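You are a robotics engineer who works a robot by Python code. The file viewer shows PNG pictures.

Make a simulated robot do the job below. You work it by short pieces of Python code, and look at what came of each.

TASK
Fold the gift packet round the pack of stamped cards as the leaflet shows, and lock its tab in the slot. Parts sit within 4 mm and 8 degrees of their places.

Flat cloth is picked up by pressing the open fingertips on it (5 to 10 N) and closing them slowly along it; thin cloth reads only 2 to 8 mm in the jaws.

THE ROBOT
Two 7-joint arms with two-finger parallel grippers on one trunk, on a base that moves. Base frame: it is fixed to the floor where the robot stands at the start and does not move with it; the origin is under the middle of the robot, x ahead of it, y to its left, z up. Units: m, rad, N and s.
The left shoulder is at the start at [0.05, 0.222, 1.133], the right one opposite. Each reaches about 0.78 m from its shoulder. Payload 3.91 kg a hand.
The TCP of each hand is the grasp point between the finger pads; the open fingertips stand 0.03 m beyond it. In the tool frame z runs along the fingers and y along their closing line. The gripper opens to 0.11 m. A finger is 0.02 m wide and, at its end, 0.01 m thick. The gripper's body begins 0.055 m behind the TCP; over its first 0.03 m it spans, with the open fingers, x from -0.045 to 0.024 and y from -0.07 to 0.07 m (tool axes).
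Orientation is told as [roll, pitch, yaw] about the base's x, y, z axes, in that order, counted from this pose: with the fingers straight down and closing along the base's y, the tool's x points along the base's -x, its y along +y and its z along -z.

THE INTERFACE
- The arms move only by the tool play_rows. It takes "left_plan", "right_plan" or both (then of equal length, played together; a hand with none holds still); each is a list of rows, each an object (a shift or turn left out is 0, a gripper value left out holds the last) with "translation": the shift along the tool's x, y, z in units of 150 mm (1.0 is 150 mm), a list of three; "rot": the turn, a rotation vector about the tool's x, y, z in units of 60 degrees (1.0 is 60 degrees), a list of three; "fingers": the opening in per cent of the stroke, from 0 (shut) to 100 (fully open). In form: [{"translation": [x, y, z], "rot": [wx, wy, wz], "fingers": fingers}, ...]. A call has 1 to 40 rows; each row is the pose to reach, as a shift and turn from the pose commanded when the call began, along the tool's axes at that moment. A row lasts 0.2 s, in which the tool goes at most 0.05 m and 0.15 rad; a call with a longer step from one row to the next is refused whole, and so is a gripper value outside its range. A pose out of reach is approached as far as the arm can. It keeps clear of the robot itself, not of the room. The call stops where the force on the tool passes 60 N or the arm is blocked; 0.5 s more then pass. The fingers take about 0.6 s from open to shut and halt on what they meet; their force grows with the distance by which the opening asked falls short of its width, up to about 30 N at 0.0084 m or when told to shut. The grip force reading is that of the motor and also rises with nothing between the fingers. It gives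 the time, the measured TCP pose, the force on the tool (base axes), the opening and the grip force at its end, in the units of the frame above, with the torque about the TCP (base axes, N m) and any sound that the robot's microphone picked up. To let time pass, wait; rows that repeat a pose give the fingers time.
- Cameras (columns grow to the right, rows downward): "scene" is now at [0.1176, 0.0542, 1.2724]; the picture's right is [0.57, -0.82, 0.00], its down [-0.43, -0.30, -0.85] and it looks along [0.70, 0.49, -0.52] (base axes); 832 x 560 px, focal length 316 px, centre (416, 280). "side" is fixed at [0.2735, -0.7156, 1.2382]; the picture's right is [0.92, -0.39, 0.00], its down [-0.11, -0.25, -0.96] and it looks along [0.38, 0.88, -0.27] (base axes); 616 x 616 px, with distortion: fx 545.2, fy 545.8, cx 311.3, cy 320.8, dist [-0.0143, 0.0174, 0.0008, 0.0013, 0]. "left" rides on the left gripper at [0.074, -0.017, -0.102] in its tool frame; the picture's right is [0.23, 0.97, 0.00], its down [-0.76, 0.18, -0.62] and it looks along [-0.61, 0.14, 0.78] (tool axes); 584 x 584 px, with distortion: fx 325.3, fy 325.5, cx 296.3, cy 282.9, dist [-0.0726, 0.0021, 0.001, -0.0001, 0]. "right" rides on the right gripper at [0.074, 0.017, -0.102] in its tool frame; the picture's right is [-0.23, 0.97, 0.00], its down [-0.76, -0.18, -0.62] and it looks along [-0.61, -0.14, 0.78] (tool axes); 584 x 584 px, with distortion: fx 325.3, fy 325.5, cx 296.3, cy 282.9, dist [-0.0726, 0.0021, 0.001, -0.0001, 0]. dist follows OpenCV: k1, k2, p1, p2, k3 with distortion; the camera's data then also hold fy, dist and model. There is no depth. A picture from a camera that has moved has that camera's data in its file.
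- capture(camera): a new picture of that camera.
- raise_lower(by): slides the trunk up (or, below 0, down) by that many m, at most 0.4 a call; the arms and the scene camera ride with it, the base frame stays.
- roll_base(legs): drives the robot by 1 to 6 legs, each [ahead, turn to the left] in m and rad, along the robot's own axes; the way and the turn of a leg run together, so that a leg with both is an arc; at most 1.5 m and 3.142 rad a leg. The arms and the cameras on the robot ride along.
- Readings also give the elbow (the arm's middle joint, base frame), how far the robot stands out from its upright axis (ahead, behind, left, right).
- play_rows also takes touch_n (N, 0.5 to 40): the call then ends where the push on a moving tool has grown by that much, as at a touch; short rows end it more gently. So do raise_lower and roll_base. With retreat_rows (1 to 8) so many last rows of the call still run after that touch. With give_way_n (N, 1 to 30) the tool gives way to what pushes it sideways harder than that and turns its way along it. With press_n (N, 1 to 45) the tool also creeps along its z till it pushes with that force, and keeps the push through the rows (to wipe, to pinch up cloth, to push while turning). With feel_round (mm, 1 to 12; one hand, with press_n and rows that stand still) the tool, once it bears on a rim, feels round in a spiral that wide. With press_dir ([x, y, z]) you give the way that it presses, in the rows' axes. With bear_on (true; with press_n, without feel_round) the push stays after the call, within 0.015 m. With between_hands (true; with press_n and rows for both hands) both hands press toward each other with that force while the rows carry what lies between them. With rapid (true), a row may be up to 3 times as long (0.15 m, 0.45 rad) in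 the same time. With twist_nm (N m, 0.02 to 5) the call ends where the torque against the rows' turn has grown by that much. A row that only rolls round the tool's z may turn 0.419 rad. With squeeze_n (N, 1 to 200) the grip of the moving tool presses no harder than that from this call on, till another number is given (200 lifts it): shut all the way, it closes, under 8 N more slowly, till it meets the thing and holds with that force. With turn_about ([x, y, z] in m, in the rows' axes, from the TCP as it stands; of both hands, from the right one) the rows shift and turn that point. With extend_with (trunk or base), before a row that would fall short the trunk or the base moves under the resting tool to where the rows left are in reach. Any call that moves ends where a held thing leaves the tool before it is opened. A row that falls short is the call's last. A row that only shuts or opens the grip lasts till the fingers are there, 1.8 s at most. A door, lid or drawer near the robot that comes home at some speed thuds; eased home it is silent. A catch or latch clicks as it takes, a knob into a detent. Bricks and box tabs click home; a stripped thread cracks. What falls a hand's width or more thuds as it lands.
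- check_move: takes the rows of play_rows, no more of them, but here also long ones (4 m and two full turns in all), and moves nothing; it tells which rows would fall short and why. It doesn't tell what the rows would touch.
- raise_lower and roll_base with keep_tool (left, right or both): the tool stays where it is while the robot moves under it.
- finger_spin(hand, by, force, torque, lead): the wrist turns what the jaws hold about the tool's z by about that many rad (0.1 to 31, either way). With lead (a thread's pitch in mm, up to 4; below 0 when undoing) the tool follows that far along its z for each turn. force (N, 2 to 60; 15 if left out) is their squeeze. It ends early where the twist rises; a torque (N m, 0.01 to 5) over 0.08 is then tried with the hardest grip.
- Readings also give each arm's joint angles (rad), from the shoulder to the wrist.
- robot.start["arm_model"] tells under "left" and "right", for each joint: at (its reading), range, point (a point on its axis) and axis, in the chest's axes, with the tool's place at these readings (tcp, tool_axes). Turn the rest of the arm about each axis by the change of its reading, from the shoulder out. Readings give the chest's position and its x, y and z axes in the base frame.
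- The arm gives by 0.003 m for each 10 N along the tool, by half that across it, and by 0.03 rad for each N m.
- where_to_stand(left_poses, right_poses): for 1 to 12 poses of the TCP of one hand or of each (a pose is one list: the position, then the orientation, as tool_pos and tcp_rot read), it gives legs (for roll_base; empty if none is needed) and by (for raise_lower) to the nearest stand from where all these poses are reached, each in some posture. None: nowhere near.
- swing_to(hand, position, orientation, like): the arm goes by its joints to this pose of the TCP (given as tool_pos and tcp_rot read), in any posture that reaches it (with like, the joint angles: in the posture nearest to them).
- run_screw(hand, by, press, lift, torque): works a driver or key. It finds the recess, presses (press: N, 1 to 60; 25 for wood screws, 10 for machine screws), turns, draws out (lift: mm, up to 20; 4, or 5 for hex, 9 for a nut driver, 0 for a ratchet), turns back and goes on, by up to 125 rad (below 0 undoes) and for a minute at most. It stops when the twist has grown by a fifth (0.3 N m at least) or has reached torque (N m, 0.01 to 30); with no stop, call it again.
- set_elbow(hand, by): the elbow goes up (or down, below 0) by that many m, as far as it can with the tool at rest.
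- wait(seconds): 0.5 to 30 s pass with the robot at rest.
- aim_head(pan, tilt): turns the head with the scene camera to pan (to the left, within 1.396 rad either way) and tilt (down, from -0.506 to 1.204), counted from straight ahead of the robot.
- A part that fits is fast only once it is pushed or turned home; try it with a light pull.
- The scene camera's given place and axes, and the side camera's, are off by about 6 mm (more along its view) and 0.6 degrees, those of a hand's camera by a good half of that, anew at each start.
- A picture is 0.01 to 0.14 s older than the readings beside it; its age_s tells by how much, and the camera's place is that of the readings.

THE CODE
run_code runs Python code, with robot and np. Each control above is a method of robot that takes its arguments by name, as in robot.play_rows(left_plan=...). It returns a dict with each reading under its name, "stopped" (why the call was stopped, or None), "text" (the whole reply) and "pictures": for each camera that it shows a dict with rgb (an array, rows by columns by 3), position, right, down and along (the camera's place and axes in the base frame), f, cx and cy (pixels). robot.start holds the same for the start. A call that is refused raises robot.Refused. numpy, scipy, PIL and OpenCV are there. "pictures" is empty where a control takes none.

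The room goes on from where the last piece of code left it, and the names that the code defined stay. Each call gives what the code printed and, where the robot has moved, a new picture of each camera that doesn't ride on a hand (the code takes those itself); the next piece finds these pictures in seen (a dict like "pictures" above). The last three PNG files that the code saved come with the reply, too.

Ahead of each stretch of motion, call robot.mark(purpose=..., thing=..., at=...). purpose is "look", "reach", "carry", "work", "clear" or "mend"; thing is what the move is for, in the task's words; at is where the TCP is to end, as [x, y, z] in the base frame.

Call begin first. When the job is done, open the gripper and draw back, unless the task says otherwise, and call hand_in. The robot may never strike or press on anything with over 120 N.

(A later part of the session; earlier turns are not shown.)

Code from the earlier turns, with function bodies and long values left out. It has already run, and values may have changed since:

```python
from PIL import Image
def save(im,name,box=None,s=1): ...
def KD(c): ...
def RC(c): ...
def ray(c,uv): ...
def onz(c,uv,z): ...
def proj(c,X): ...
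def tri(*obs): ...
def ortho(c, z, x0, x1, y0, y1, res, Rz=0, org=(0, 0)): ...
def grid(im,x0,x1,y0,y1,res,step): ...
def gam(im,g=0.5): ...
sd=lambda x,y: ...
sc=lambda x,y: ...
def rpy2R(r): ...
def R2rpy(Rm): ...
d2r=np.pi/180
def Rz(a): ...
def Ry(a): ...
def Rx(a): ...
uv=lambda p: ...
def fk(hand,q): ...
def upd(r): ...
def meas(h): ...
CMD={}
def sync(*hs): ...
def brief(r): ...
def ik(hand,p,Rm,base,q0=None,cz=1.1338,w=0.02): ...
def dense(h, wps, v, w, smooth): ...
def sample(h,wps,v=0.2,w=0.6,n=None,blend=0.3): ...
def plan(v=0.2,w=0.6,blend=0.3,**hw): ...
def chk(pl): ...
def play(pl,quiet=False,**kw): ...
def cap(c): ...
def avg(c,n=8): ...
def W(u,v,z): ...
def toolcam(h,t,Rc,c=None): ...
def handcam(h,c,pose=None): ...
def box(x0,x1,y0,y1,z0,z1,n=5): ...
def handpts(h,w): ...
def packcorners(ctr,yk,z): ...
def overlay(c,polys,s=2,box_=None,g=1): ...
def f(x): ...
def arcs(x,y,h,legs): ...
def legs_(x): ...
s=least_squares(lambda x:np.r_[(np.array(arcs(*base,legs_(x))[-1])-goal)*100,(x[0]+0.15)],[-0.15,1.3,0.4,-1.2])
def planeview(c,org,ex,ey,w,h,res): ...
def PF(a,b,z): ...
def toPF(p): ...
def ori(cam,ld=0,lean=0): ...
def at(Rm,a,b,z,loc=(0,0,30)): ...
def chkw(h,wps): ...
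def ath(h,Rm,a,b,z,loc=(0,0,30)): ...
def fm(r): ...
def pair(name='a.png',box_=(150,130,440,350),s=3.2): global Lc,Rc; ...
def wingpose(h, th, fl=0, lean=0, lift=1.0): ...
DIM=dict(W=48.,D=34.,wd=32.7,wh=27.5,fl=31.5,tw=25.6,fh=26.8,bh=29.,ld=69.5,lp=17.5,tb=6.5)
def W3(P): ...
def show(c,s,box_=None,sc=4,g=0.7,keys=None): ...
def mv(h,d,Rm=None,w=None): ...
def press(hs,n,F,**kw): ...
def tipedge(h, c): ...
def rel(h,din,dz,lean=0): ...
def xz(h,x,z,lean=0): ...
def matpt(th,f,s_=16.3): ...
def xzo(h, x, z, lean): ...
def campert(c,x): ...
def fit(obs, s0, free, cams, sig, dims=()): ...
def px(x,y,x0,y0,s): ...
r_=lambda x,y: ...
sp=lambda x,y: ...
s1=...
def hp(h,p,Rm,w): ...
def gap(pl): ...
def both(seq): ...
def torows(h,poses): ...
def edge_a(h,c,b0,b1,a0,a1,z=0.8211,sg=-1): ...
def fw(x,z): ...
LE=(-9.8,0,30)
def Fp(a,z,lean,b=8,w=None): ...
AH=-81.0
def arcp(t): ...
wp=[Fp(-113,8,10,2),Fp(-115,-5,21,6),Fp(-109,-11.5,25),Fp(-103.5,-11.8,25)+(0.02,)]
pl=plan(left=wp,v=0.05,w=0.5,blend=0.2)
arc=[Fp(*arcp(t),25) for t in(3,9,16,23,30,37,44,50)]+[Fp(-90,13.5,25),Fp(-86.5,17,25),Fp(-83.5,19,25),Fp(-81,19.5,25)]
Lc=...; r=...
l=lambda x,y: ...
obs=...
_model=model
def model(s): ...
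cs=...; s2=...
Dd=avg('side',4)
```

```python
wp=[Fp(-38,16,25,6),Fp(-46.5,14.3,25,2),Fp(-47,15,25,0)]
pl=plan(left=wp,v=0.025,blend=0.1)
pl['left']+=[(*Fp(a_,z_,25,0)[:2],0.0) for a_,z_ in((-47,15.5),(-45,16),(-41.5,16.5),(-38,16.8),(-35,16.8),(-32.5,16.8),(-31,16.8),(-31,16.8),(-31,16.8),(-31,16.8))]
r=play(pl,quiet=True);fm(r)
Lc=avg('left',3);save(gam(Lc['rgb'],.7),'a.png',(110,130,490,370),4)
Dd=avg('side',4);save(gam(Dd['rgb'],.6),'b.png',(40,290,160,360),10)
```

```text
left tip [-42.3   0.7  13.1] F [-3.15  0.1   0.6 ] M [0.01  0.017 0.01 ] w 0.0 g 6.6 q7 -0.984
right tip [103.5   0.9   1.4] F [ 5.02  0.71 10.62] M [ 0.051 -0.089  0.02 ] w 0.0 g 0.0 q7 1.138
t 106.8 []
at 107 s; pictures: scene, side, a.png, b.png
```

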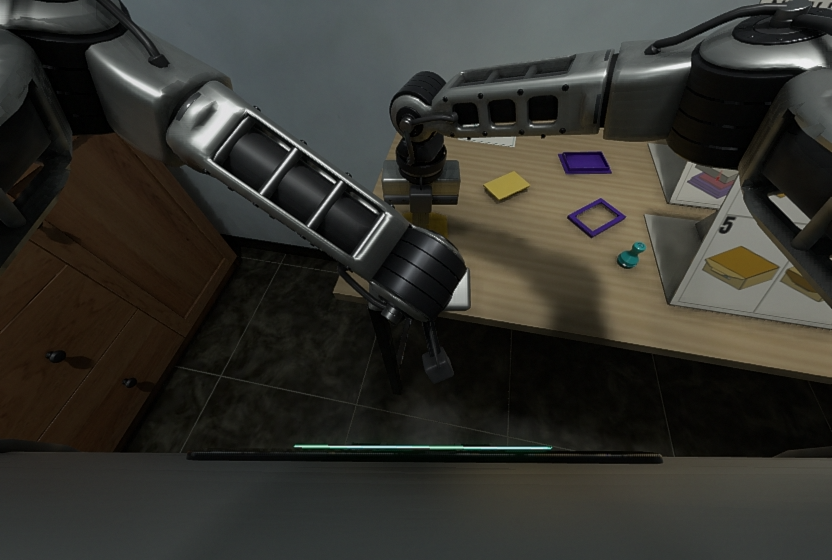

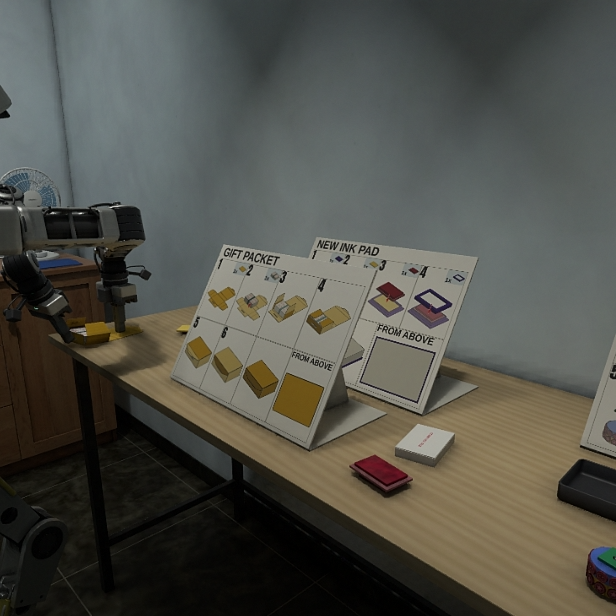

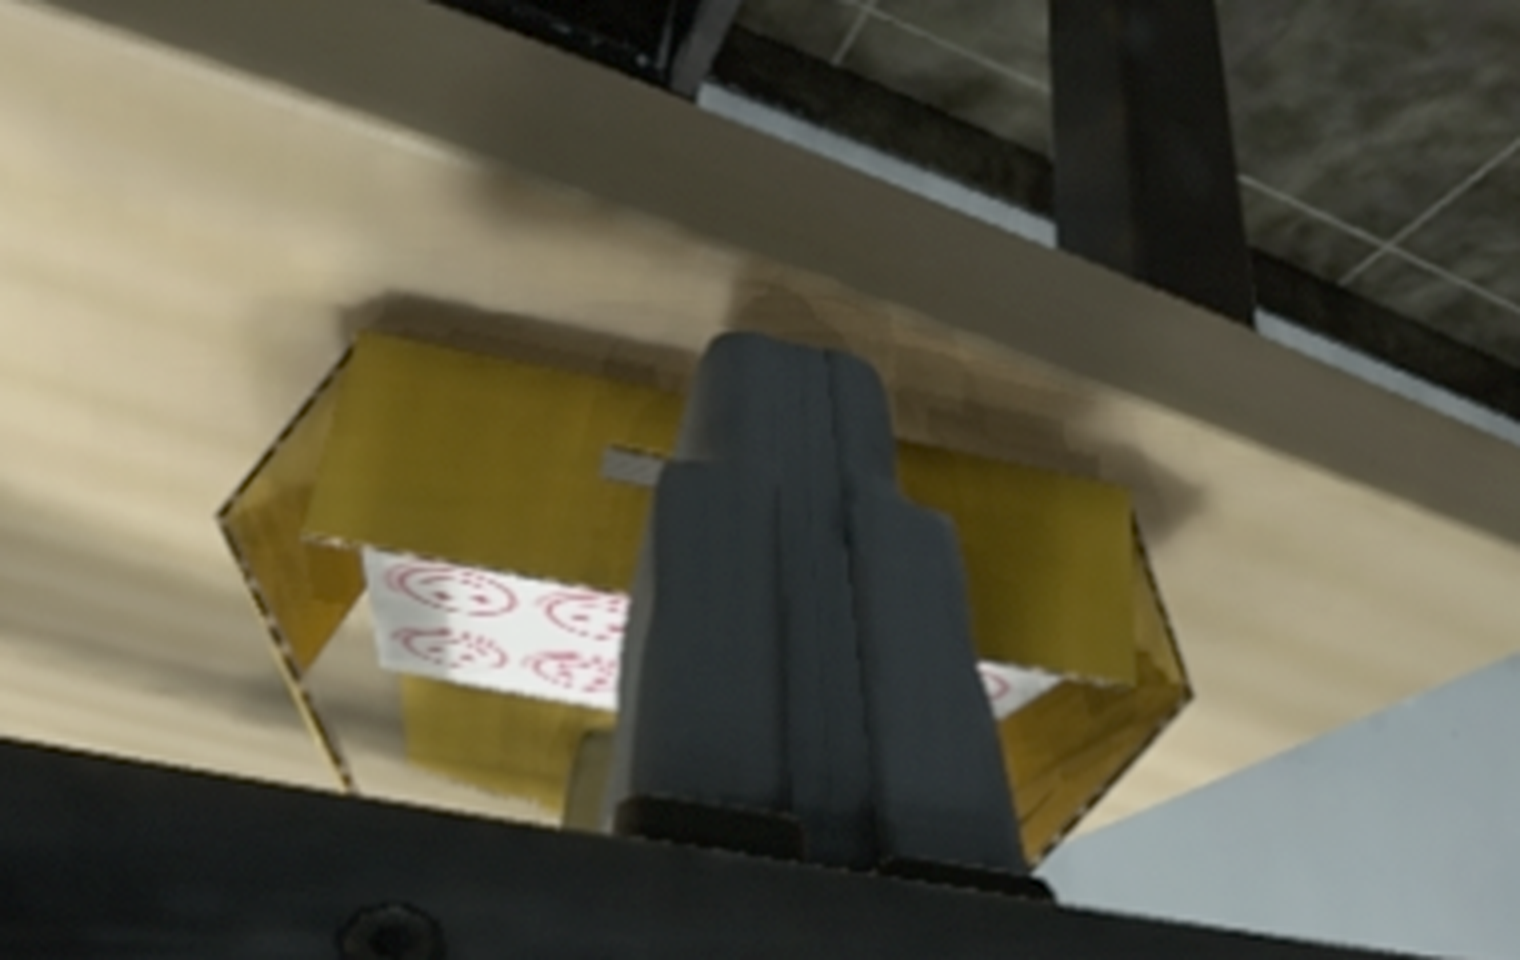

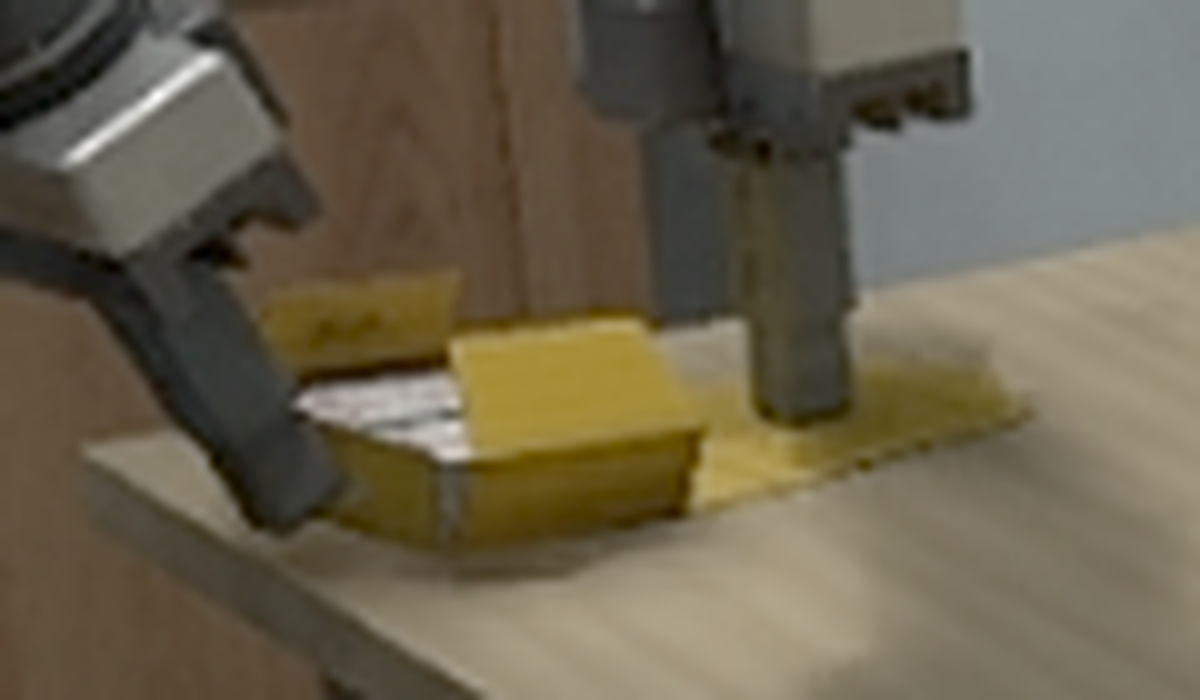

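```python
obs=[('L','front',0,l(358,331)),('L','front',3,l(1129,490)),('L','front',1,l(303,538)),('L','front',2,l(1134,686)),('L','wR',1,l(219,514)),('L','wL',1,l(1192,695)),('L','pack',1,l(381,667)),('L','wR',2,l(301,677)),('L','slot',0,l(606,447)),('L','slot',1,l(602,479))]
s2,cs=fit(obs,dict(wL=69,wR=68,fL=60,fR=60,front=85,pitch=5,pa=-3),['a','b','rot','wL','wR','front','pa','pb','pitch'],dict(L=handcam('left',Lc)),dict(L=(1.5,5)))
save(show(cs['L'],s2,(110,130,490,370),4),'a.png')
print(model(s2)['front'],model(s2)['slot'],toPF(CMD['left'][0]+CMD['left'][1]@np.array(LE)/1000))
```

```text
{'wL': np.float64(68.9), 'wR': np.float64(66.9), 'fL': 60, 'fR': 60, 'front': np.float64(87.5), 'pitch': np.float64(6.6), 'pa': np.float64(0.2), 'a': np.float64(1.4), 'b': np.float64(-0.1), 'rot': np.float64(0.6), 'pb': np.float64(-1.4)} {} rms px 0.42 {'L': array([-0. ,  0. ,  1.3,  0.8, -2.9, -0. ])}
[[-31.3479 -48.4118   8.3261]
 [-29.4527 -48.3922  34.7582]
 [-30.4466  47.6027  34.7582]
 [-32.3419  47.583    8.3261]] [[-31.0701 -17.9073  16.6048]
 [-30.7125 -17.9036  21.592 ]
 [-31.0749  17.0945  21.592 ]
 [-31.4325  17.0908  16.6048]] [-31.    0.   16.8]
at 107 s; pictures: a.png
```

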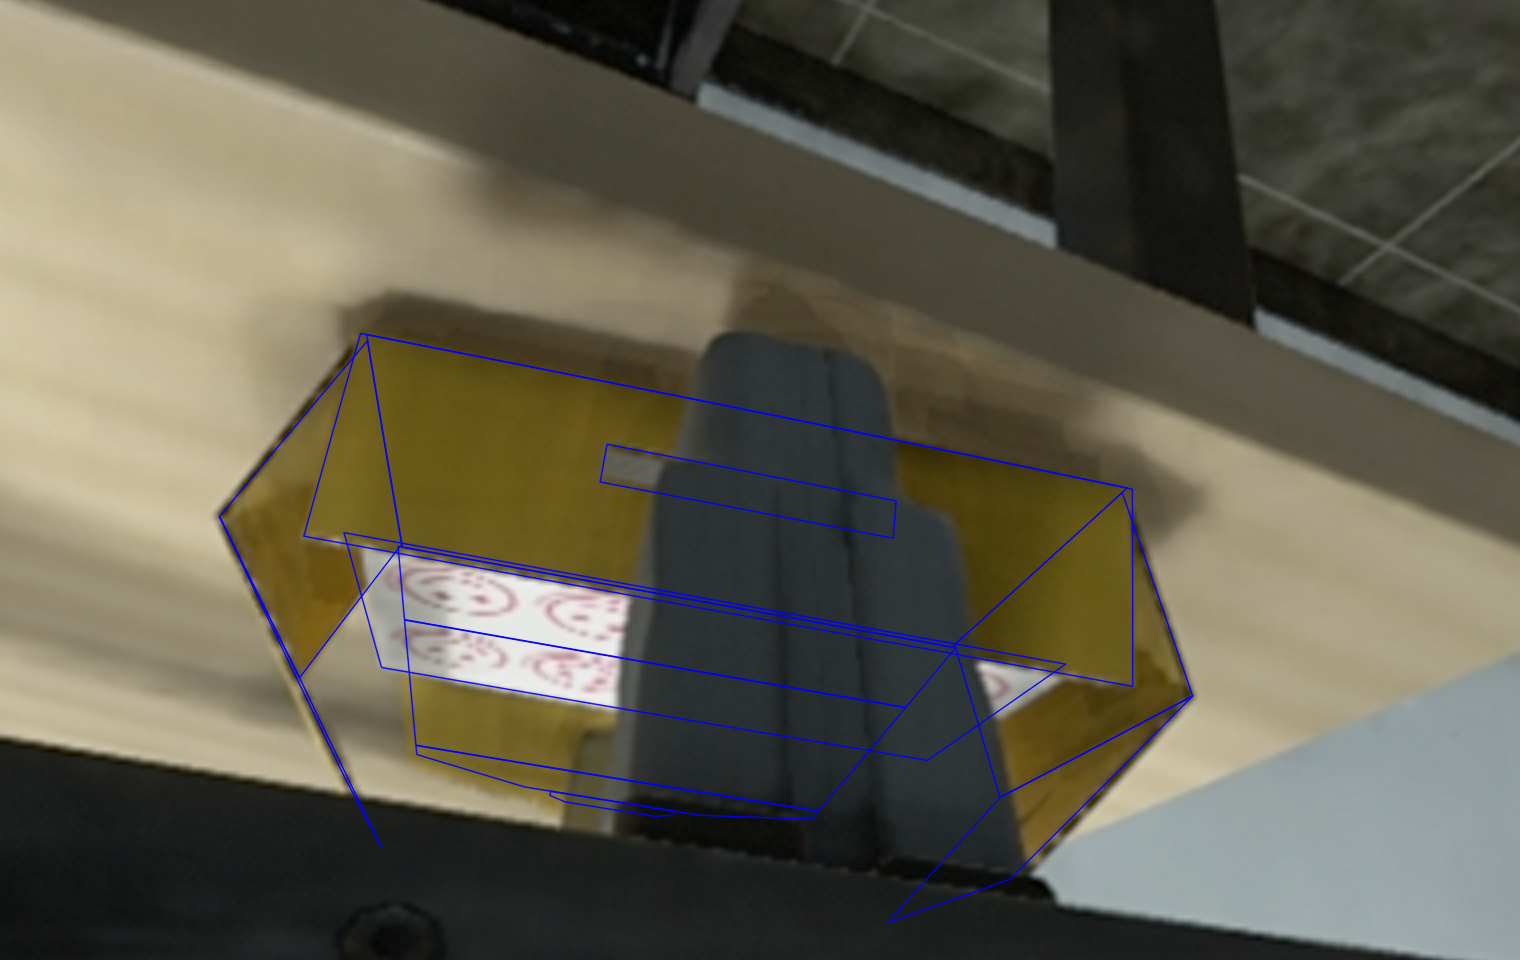

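```python
robot.mark(purpose='clear',thing='front wall of the gift packet',at=[float(x) for x in Fp(-45,62,18,0)[0]])
wp=[Fp(-33.5,12.5,25,0)+(0.012,),Fp(-40,11,25,0)+(0.015,),Fp(-52,14,24,0)+(0.03,),Fp(-59,32,22,0,0.02),Fp(-45,66,18,0,0.088)]
pl=plan(left=wp,v=0.08,blend=0.2)
r=play(pl,quiet=True);fm(r)
Lc=avg('left',3);save(gam(Lc['rgb'],.7),'a.png',(110,80,490,370),4)
```

```text
left tip [-54.7  -0.1  64. ] F [-0.05 -0.09  0.2 ] M [-0.005 -0.009  0.   ] w 0.088 g 0.1 q7 -1.112
right tip [103.3   0.9   1.4] F [ 3.31  1.04 11.  ] M [ 0.012 -0.077  0.02 ] w 0.0 g 0.0 q7 1.138
t 109.6 []
at 110 s; pictures: scene, side, a.png
```

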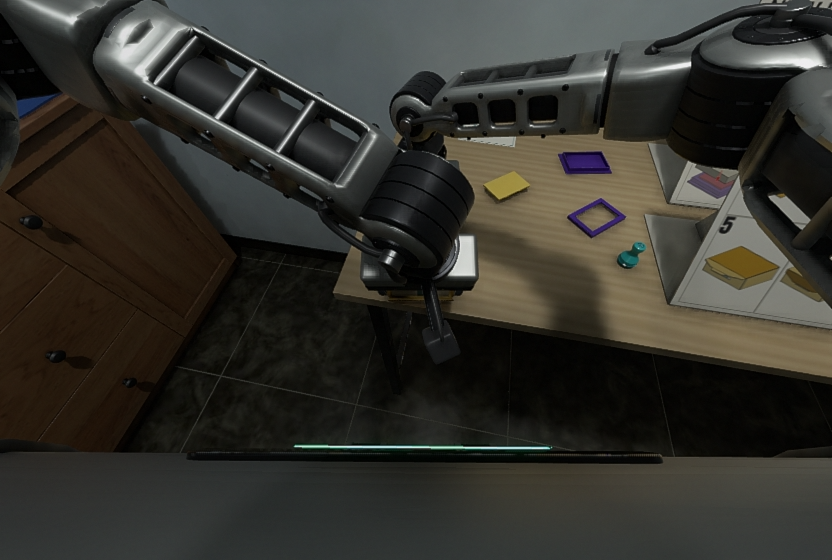

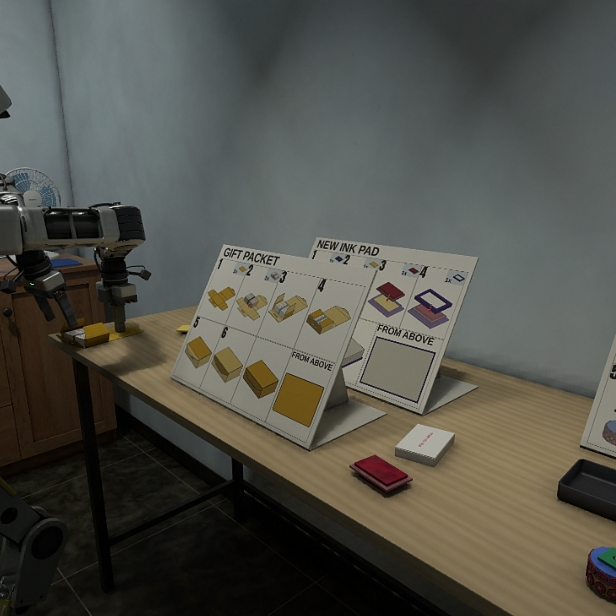

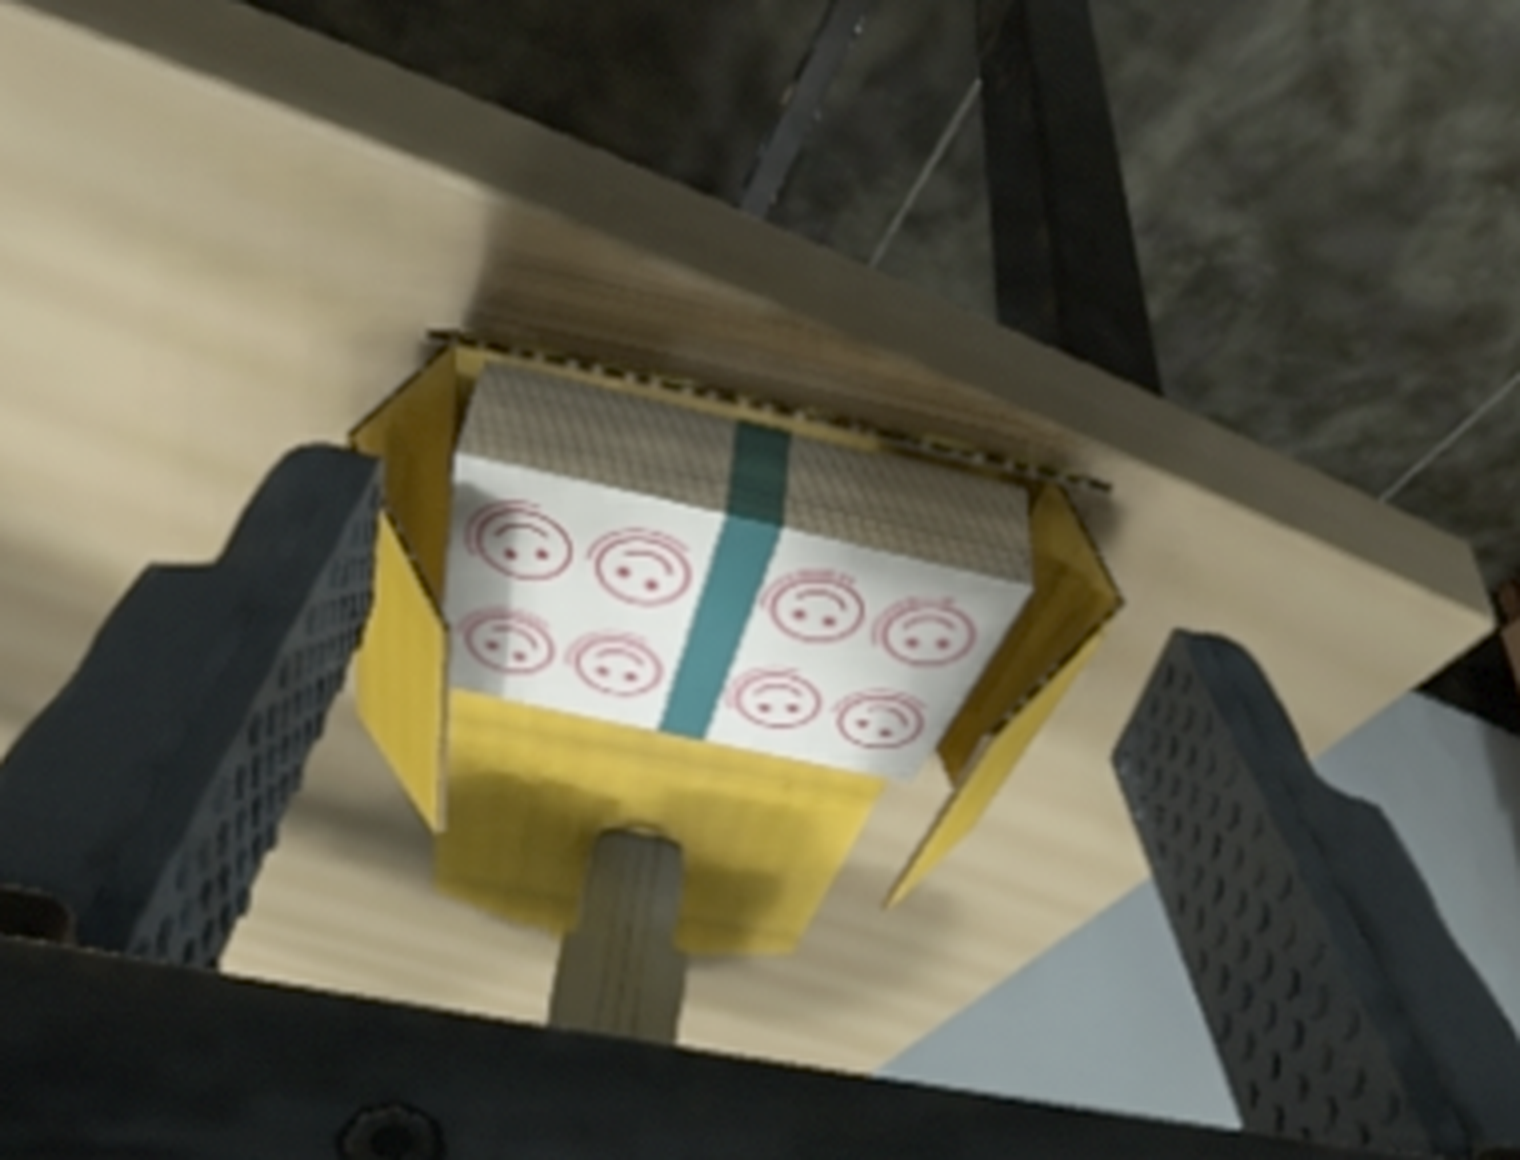

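```python
import time
print(s1, s)
l=lambda x,y:px(x,y,110,80,4)
Pm=model(s1)
for k,v in Pm.items(): print(k,v.round(1).tolist())
Lc=avg('left',8);Rc=avg('right',8);Dd=avg('side',8)
save(gam(Lc['rgb'],.7),'a.png',(110,80,490,370),4)
save(gam(Rc['rgb'],.7),'b.png',None,2)
save(gam(Dd['rgb'],.7),'c.png',(40,290,160,360),10)
```

```text
{'wL': np.float64(69.65122106103584), 'wR': np.float64(68.0114302515848), 'fL': np.float64(59.794002867385586), 'fR': np.float64(60.542797385500464), 'a': np.float64(1.9384530472903552), 'b': np.float64(1.57305408497775), 'rot': np.float64(0.04672840896671201), 'pa': np.float64(0.7132152853839078), 'pb': np.float64(-0.05875944302149138)}      message: `gtol` termination condition is satisfied.
     success: True
      status: 1
         fun: [-1.121e-13  0.000e+00  3.442e-13  0.000e+00]
           x: [-1.500e-01  1.694e+00  4.875e-01 -1.607e+00]
        cost: 6.550527093629552e-26
         jac: [[ 2.349e+01 -5.574e+01 -5.467e+01 -1.022e+01]
               [ 8.531e+01 -2.153e+01  8.373e+01  5.549e+00]
               [-0.000e+00  1.000e+02  0.000e+00  1.000e+02]
               [ 1.000e+00  0.000e+00  0.000e+00 -0.000e+00]]
        grad: [-2.632e-12  4.066e-11  6.127e-12  3.556e-11]
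  optimality: 4.066327818700634e-11
 active_mask: [ 0.000e+00  0.000e+00  0.000e+00  0.000e+00]
        nfev: 6
        njev: 6
base [[-31.7, -45.8, 0.6], [35.7, -45.7, 0.6], [35.6, 48.9, 0.6], [-31.8, 48.8, 0.6]]
wL [[-30.4, 48.8, 0.6], [-30.4, 58.3, 26.1], [34.2, 58.4, 26.1], [34.2, 48.9, 0.6]]
fL [[-30.4, 58.3, 26.1], [-23.4, 38.6, 50.0], [27.2, 38.7, 50.0], [34.2, 58.4, 26.1]]
wR [[-30.3, -45.8, 0.6], [-30.3, -55.9, 25.8], [34.3, -55.9, 25.8], [34.3, -45.7, 0.6]]
fR [[-30.3, -55.9, 25.8], [-23.3, -36.6, 50.1], [27.3, -36.6, 50.1], [34.3, -55.9, 25.8]]
front [[-31.7, -46.5, 0.6], [-58.2, -46.5, 0.6], [-58.3, 49.5, 0.6], [-31.8, 49.5, 0.6]]
slot [[-40.0, -16.0, 0.6], [-45.0, -16.0, 0.6], [-45.1, 19.0, 0.6], [-40.1, 19.0, 0.6]]
back [[35.7, -46.4, 0.6], [64.4, -46.4, 0.6], [64.3, 49.6, 0.6], [35.6, 49.6, 0.6]]
lid [[64.4, -46.4, 0.6], [133.2, -46.3, 0.6], [133.1, 49.7, 0.6], [64.3, 49.6, 0.6]]
lip [[133.2, -46.3, 0.6], [139.7, -46.3, 0.6], [150.7, -20.3, 0.6], [150.6, 23.7, 0.6], [139.6, 49.7, 0.6], [133.1, 49.7, 0.6]]
tab [[150.7, -13.8, 0.6], [154.2, -13.8, 0.6], [157.3, -9.8, 0.6], [157.3, 13.2, 0.6], [154.1, 17.2, 0.6], [150.6, 17.2, 0.6]]
pack [[-24.8, -42.5, 23.0], [30.2, -42.5, 23.0], [30.1, 45.5, 23.0], [-24.9, 45.5, 23.0]]
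at 110 s; pictures: a.png, b.png, c.png
```

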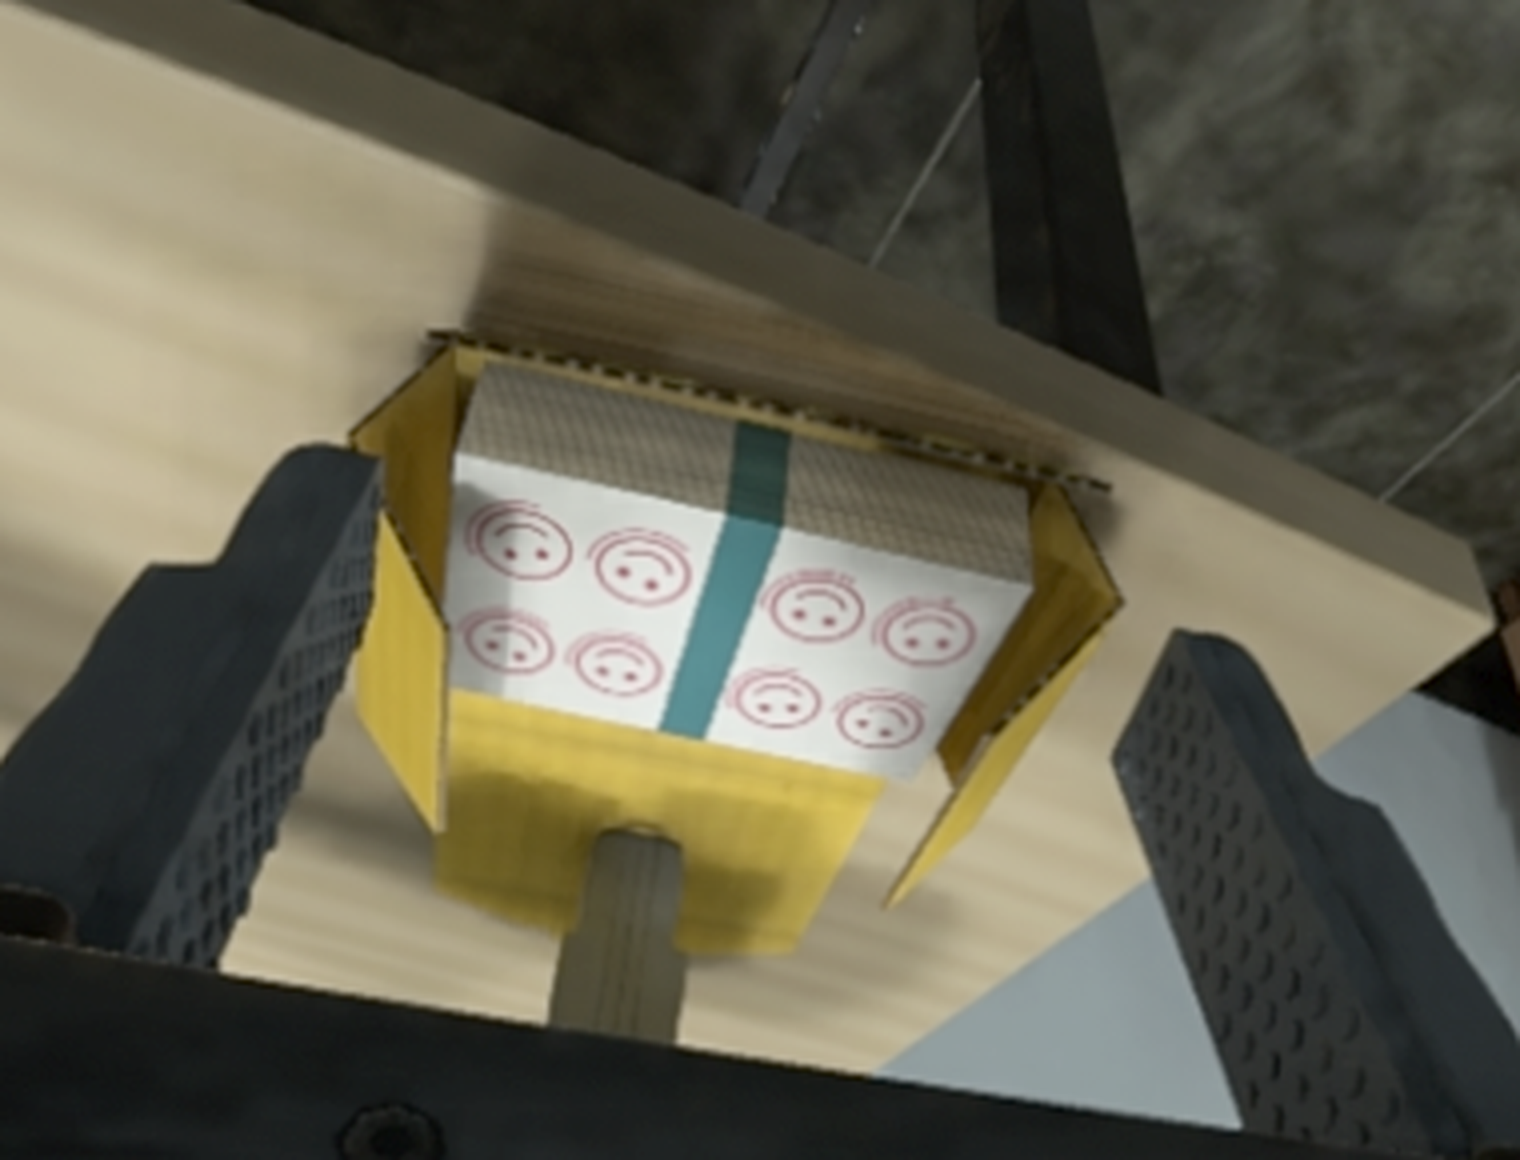

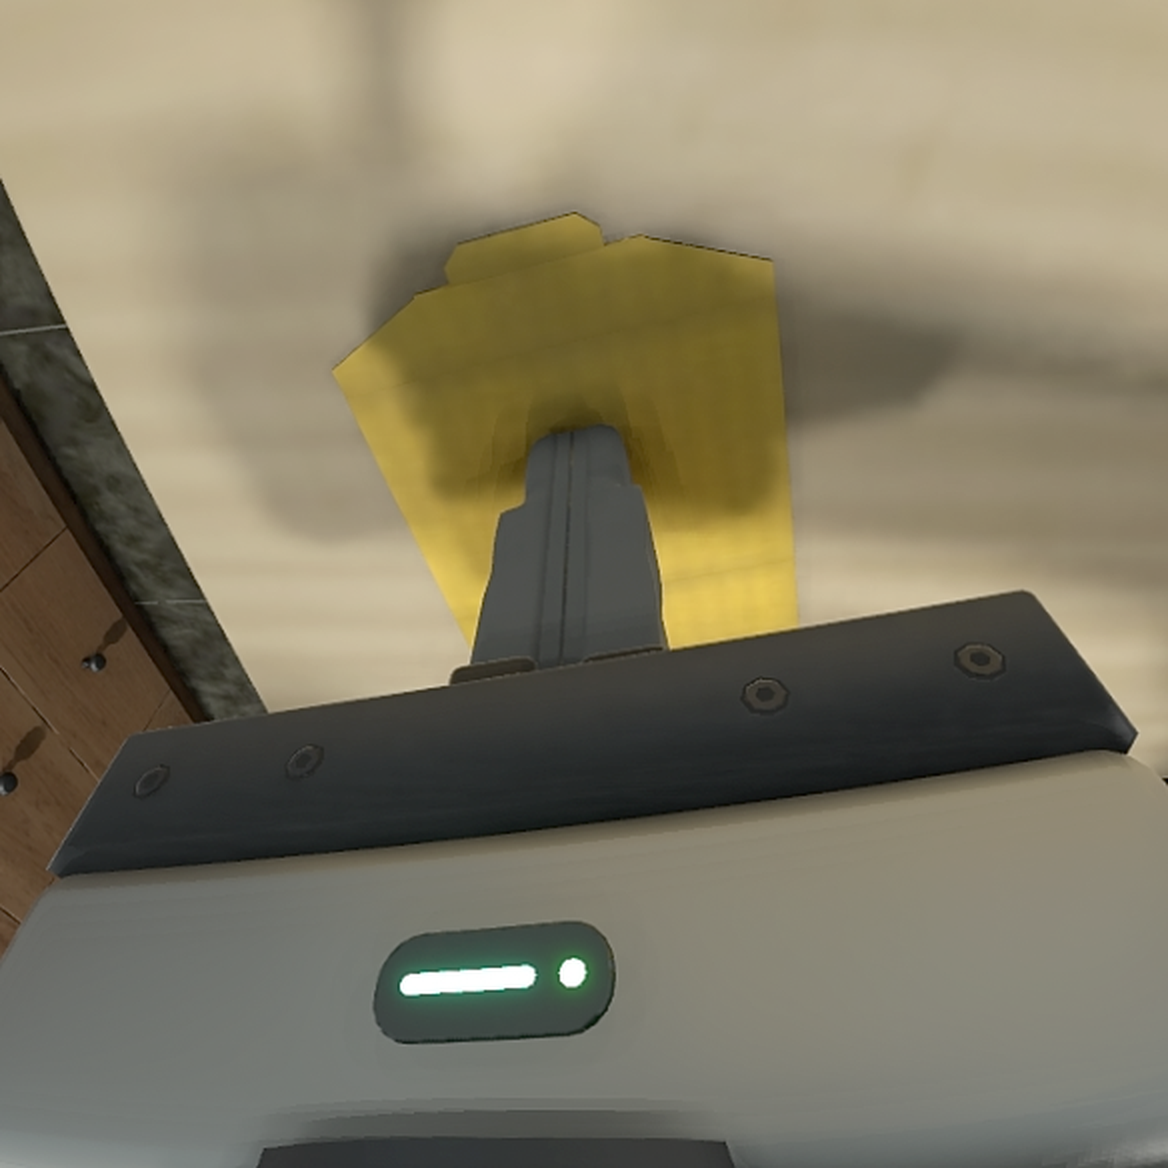

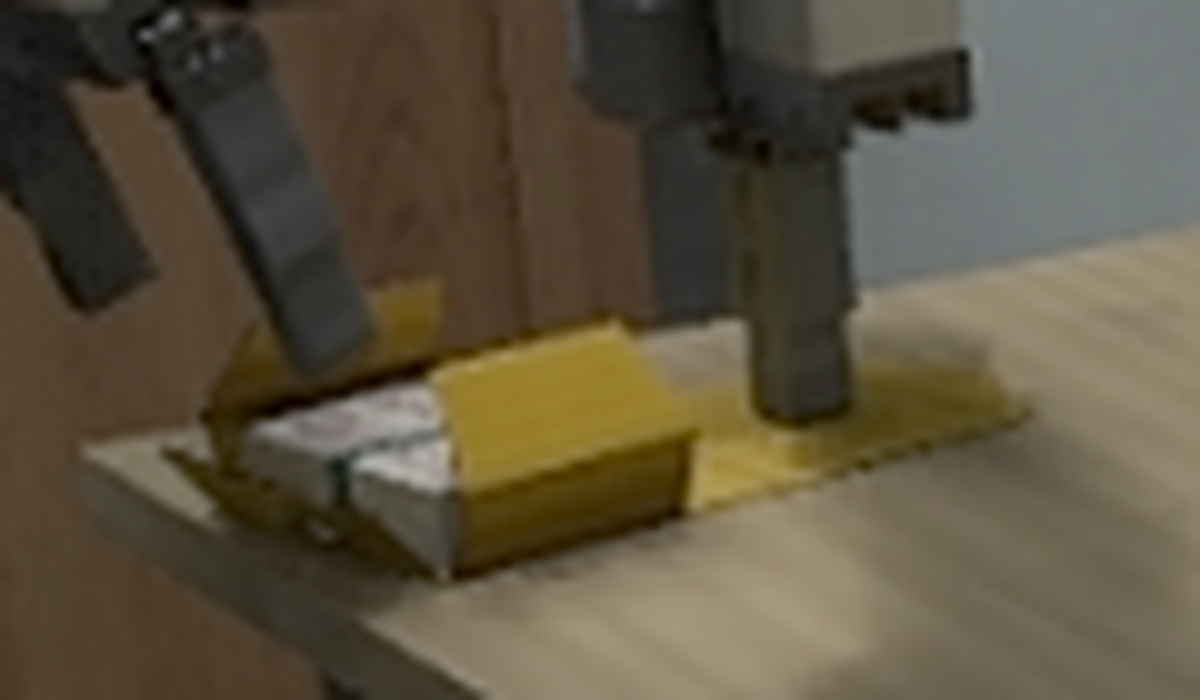

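```python
_m1=model
def model(s):
    P=_m1(s);pb_=P['pack'].copy();pb_[:,2]=1.2;P['packb']=pb_;P['pack'][:,2]=s.get('pz',23.0);return P
obs=[('L','front',1,l(428,332)),('L','front',2,l(1112,489)),('L','wR',1,l(350,441)),('L','wL',1,l(1124,602)),('L','fR',1,l(446,627)),('L','fR',2,l(443,832)),('L','fL',1,l(985,738)),('L','fL',2,l(886,908)),
('L','pack',0,l(456,453)),('L','pack',3,l(1031,584)),('L','pack',2,l(912,781)),('L','packb',0,l(483,364)),('L','packb',3,l(1029,489)),('L','wR',0,l(453,346)),('L','wL',0,l(1050,482))]
s0=dict(wL=69,wR=68,fL=60,fR=60,front=57,a=0,b=0,rot=0,pa=-3,pb=0,prot=0,pz=22.5)
s3,cs3=fit(obs,s0,list(s0),dict(L=handcam('left',Lc)),dict(L=(1.5,5)))
Image.fromarray(show(cs3['L'],s3,(110,80,490,370),4)).save('a.png') if isinstance(show(cs3['L'],s3,(110,80,490,370),4),np.ndarray) else None
```

```text
{'wL': np.float64(68.3), 'wR': np.float64(68.1), 'fL': np.float64(60.3), 'fR': np.float64(60.1), 'front': np.float64(52.3), 'a': np.float64(0.1), 'b': np.float64(-0.6), 'rot': np.float64(0.4), 'pa': np.float64(-2.3), 'pb': np.float64(0.2), 'prot': np.float64(-1.0), 'pz': np.float64(21.8)} {} rms px 0.59 {'L': array([-0. ,  0. ,  1.1, -4.4,  1.5, -0. ])}
at 110 s; pictures: a.png
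```

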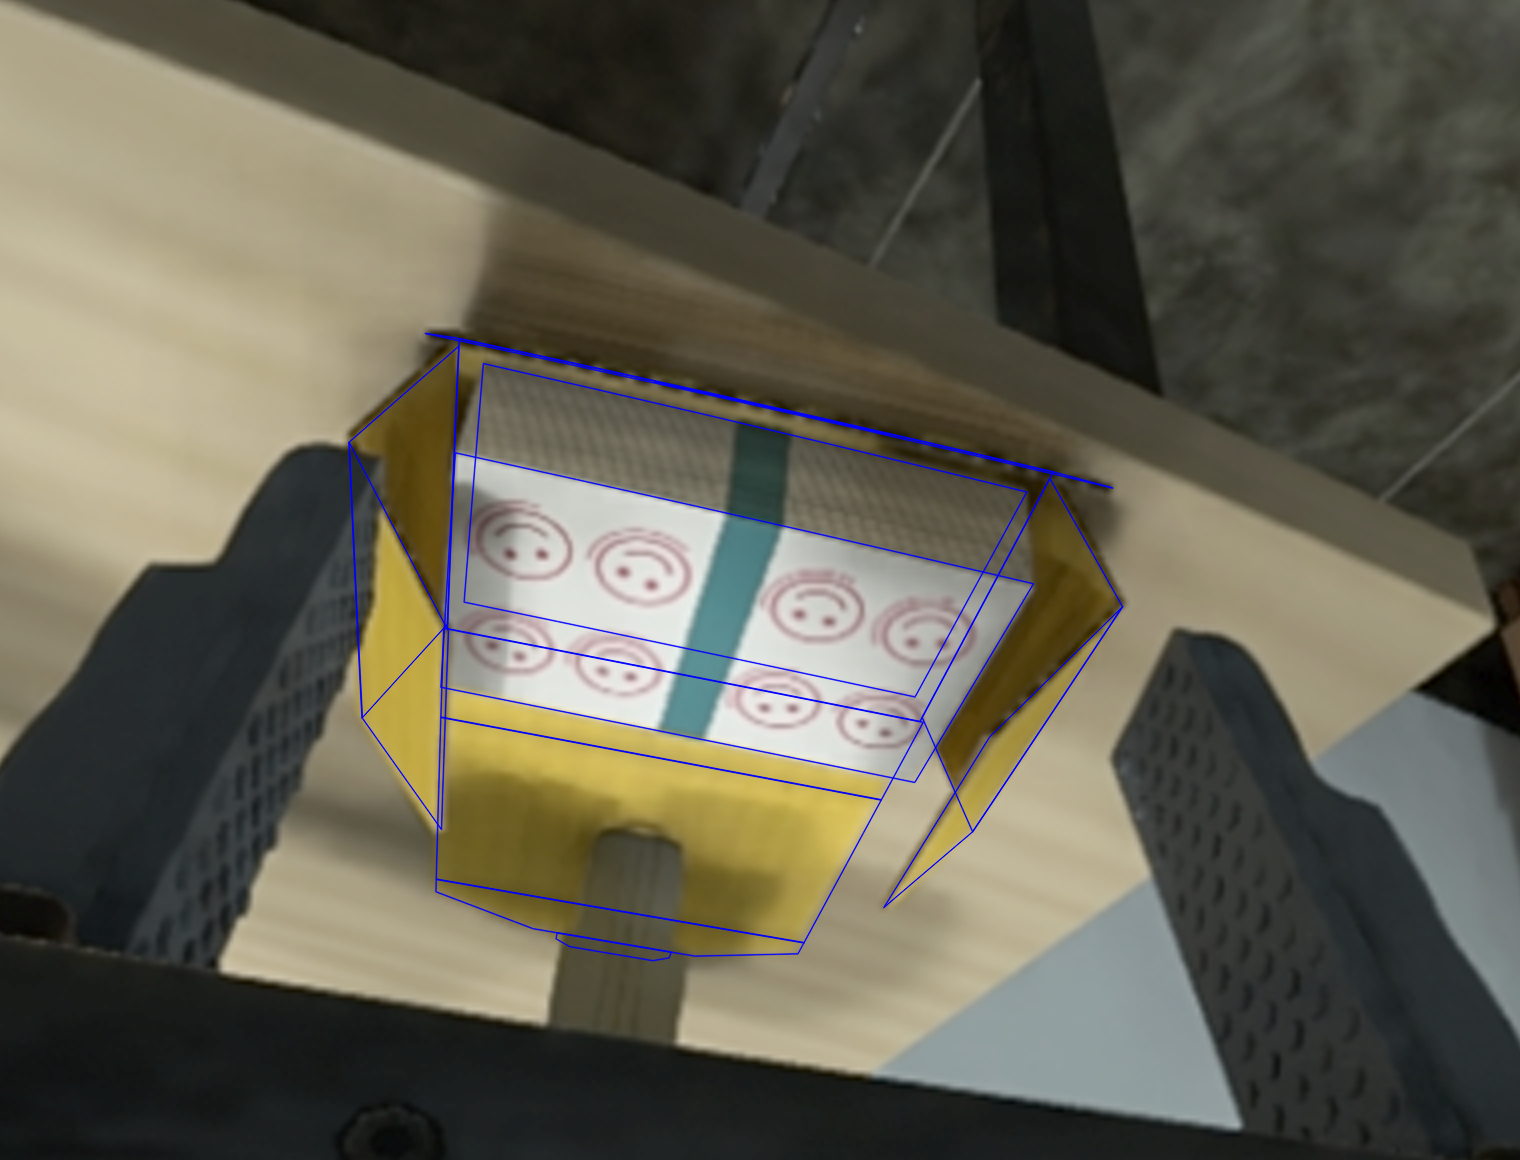

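```python
def wallp(th,l_,ex=0): 
    t=th*d2r;return (-33.7-l_*np.cos(t)-0.55*np.sin(t)+ex,0.6+l_*np.sin(t)-0.55*np.cos(t))
arc=[wallp(52,24),wallp(61,23.3,.1),wallp(70,22.6,.3),wallp(78,22,.5),wallp(85,21.4,.7),wallp(97,20.7,.7),wallp(108,20.2,.8)]
print(np.round(arc,1))
wps=[(*Fp(-60,38,36,-0.5,0.07),0.12),(*Fp(-57,18.5,45,-0.5,0.066),0.06)]+[(*Fp(a_,z_,45,-0.5,0.066),0.018) for a_,z_ in arc]
pl=plan(left=wps);chk(pl);print(gap(pl))
for p,Rm,f in pl['left']: print(toPF(p+Rm@np.array(LE)/1000).round(1),round(f,3))
```

```text
[[-48.9  19.2]
 [-45.4  20.7]
 [-41.6  21.6]
 [-38.3  22. ]
 [-35.4  21.9]
 [-31.   21.2]
 [-27.2  20. ]]
n 15 every row is in reach
[103. 115. 123. 128. 131. 131. 128. 125. 122. 118. 115. 112. 110. 108. 107.]
[-46.8  -0.1  62.3] 0.086
[-51.6  -0.2  53. ] 0.08
[-56.9  -0.4  42.7] 0.073
[-58.9  -0.5  32.8] 0.069
[-57.6  -0.5  23.6] 0.067
[-55.2  -0.5  19. ] 0.066
[-51.8  -0.5  18.9] 0.066
[-48.4  -0.5  19.6] 0.066
[-45.1  -0.5  20.7] 0.066
[-41.7  -0.5  21.5] 0.066
[-38.2  -0.5  21.9] 0.066
[-34.7  -0.5  21.7] 0.066
[-31.3  -0.5  21.2] 0.066
[-28.3  -0.5  20.3] 0.066
[-27.2  -0.5  20. ] 0.066
at 110 s; pictures: scene, side
```

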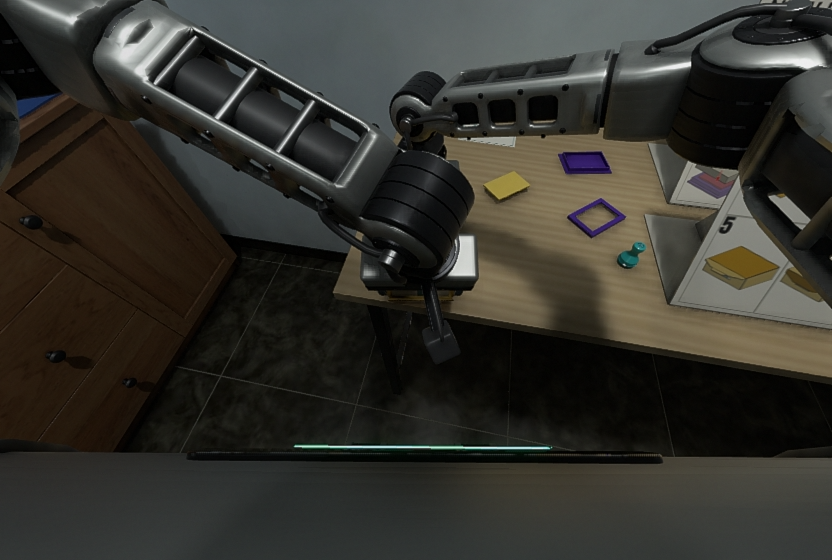

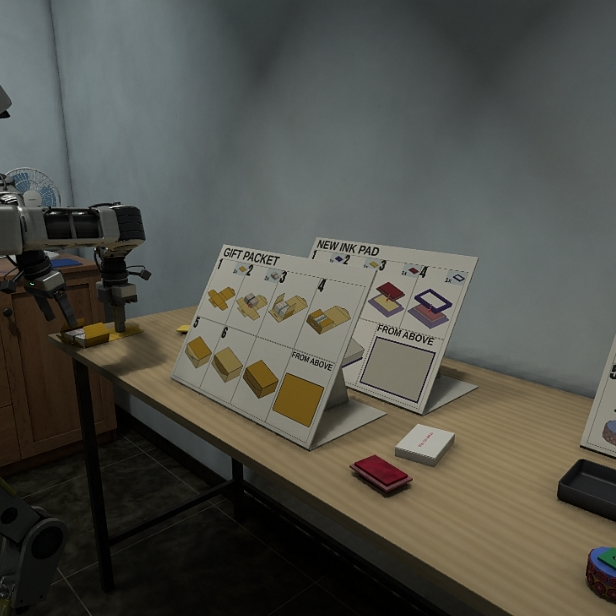

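```python
robot.mark(purpose='work',thing='front wall of the gift packet',at=[float(x) for x in wps[-1][0]])
pl1=plan(left=[(*Fp(-60,38,36,-0.5,0.07),0.12),(*Fp(-55.5,18.6,45,-0.5,0.066),0.07)])
r=play(pl1,quiet=True);fm(r)
pl2=plan(left=[(*Fp(a_,z_,45,-0.5,0.066),0.018) for a_,z_ in arc])
r=play(pl2,quiet=True,touch_n=3.5);fm(r);print(r['stopped'])
Lc=avg('left',6);Dd=avg('side',6)
save(gam(Lc['rgb'],.7),'a.png',(90,60,510,380),3.5)
save(gam(Dd['rgb'],.7),'c.png',(40,290,160,360),10)
```

```text
left tip [-63.8   0.4  11.2] F [-0.04 -0.45  0.6 ] M [ 0.014  0.003 -0.02 ] w 0.068 g 0.0 q7 -0.581
right tip [103.3   0.9   1.4] F [ 4.58  0.63 10.8 ] M [ 0.005 -0.05   0.   ] w 0.0 g 0.1 q7 1.138
t 111.2 []
left tip [-37.    1.2  13.9] F [-1.49 -0.15  0.7 ] M [-0.005 -0.009  0.07 ] w 0.0661 g 0.1 q7 -0.644
right tip [103.3   0.9   1.4] F [ 4.38  0.87 10.4 ] M [ 0.017 -0.069  0.04 ] w 0.0 g 0.1 q7 1.138
t 114.0 ["stopped in row 10 (left hand): the force on the tool changed by as much as was asked; the commanded pose now lies on the row's line, as far along as the tool got"]
stopped in row 10 (left hand): the force on the tool changed by as much as was asked; the commanded pose now lies on the row's line, as far along as the tool got
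at 114 s; pictures: scene, side, a.png, c.png
```

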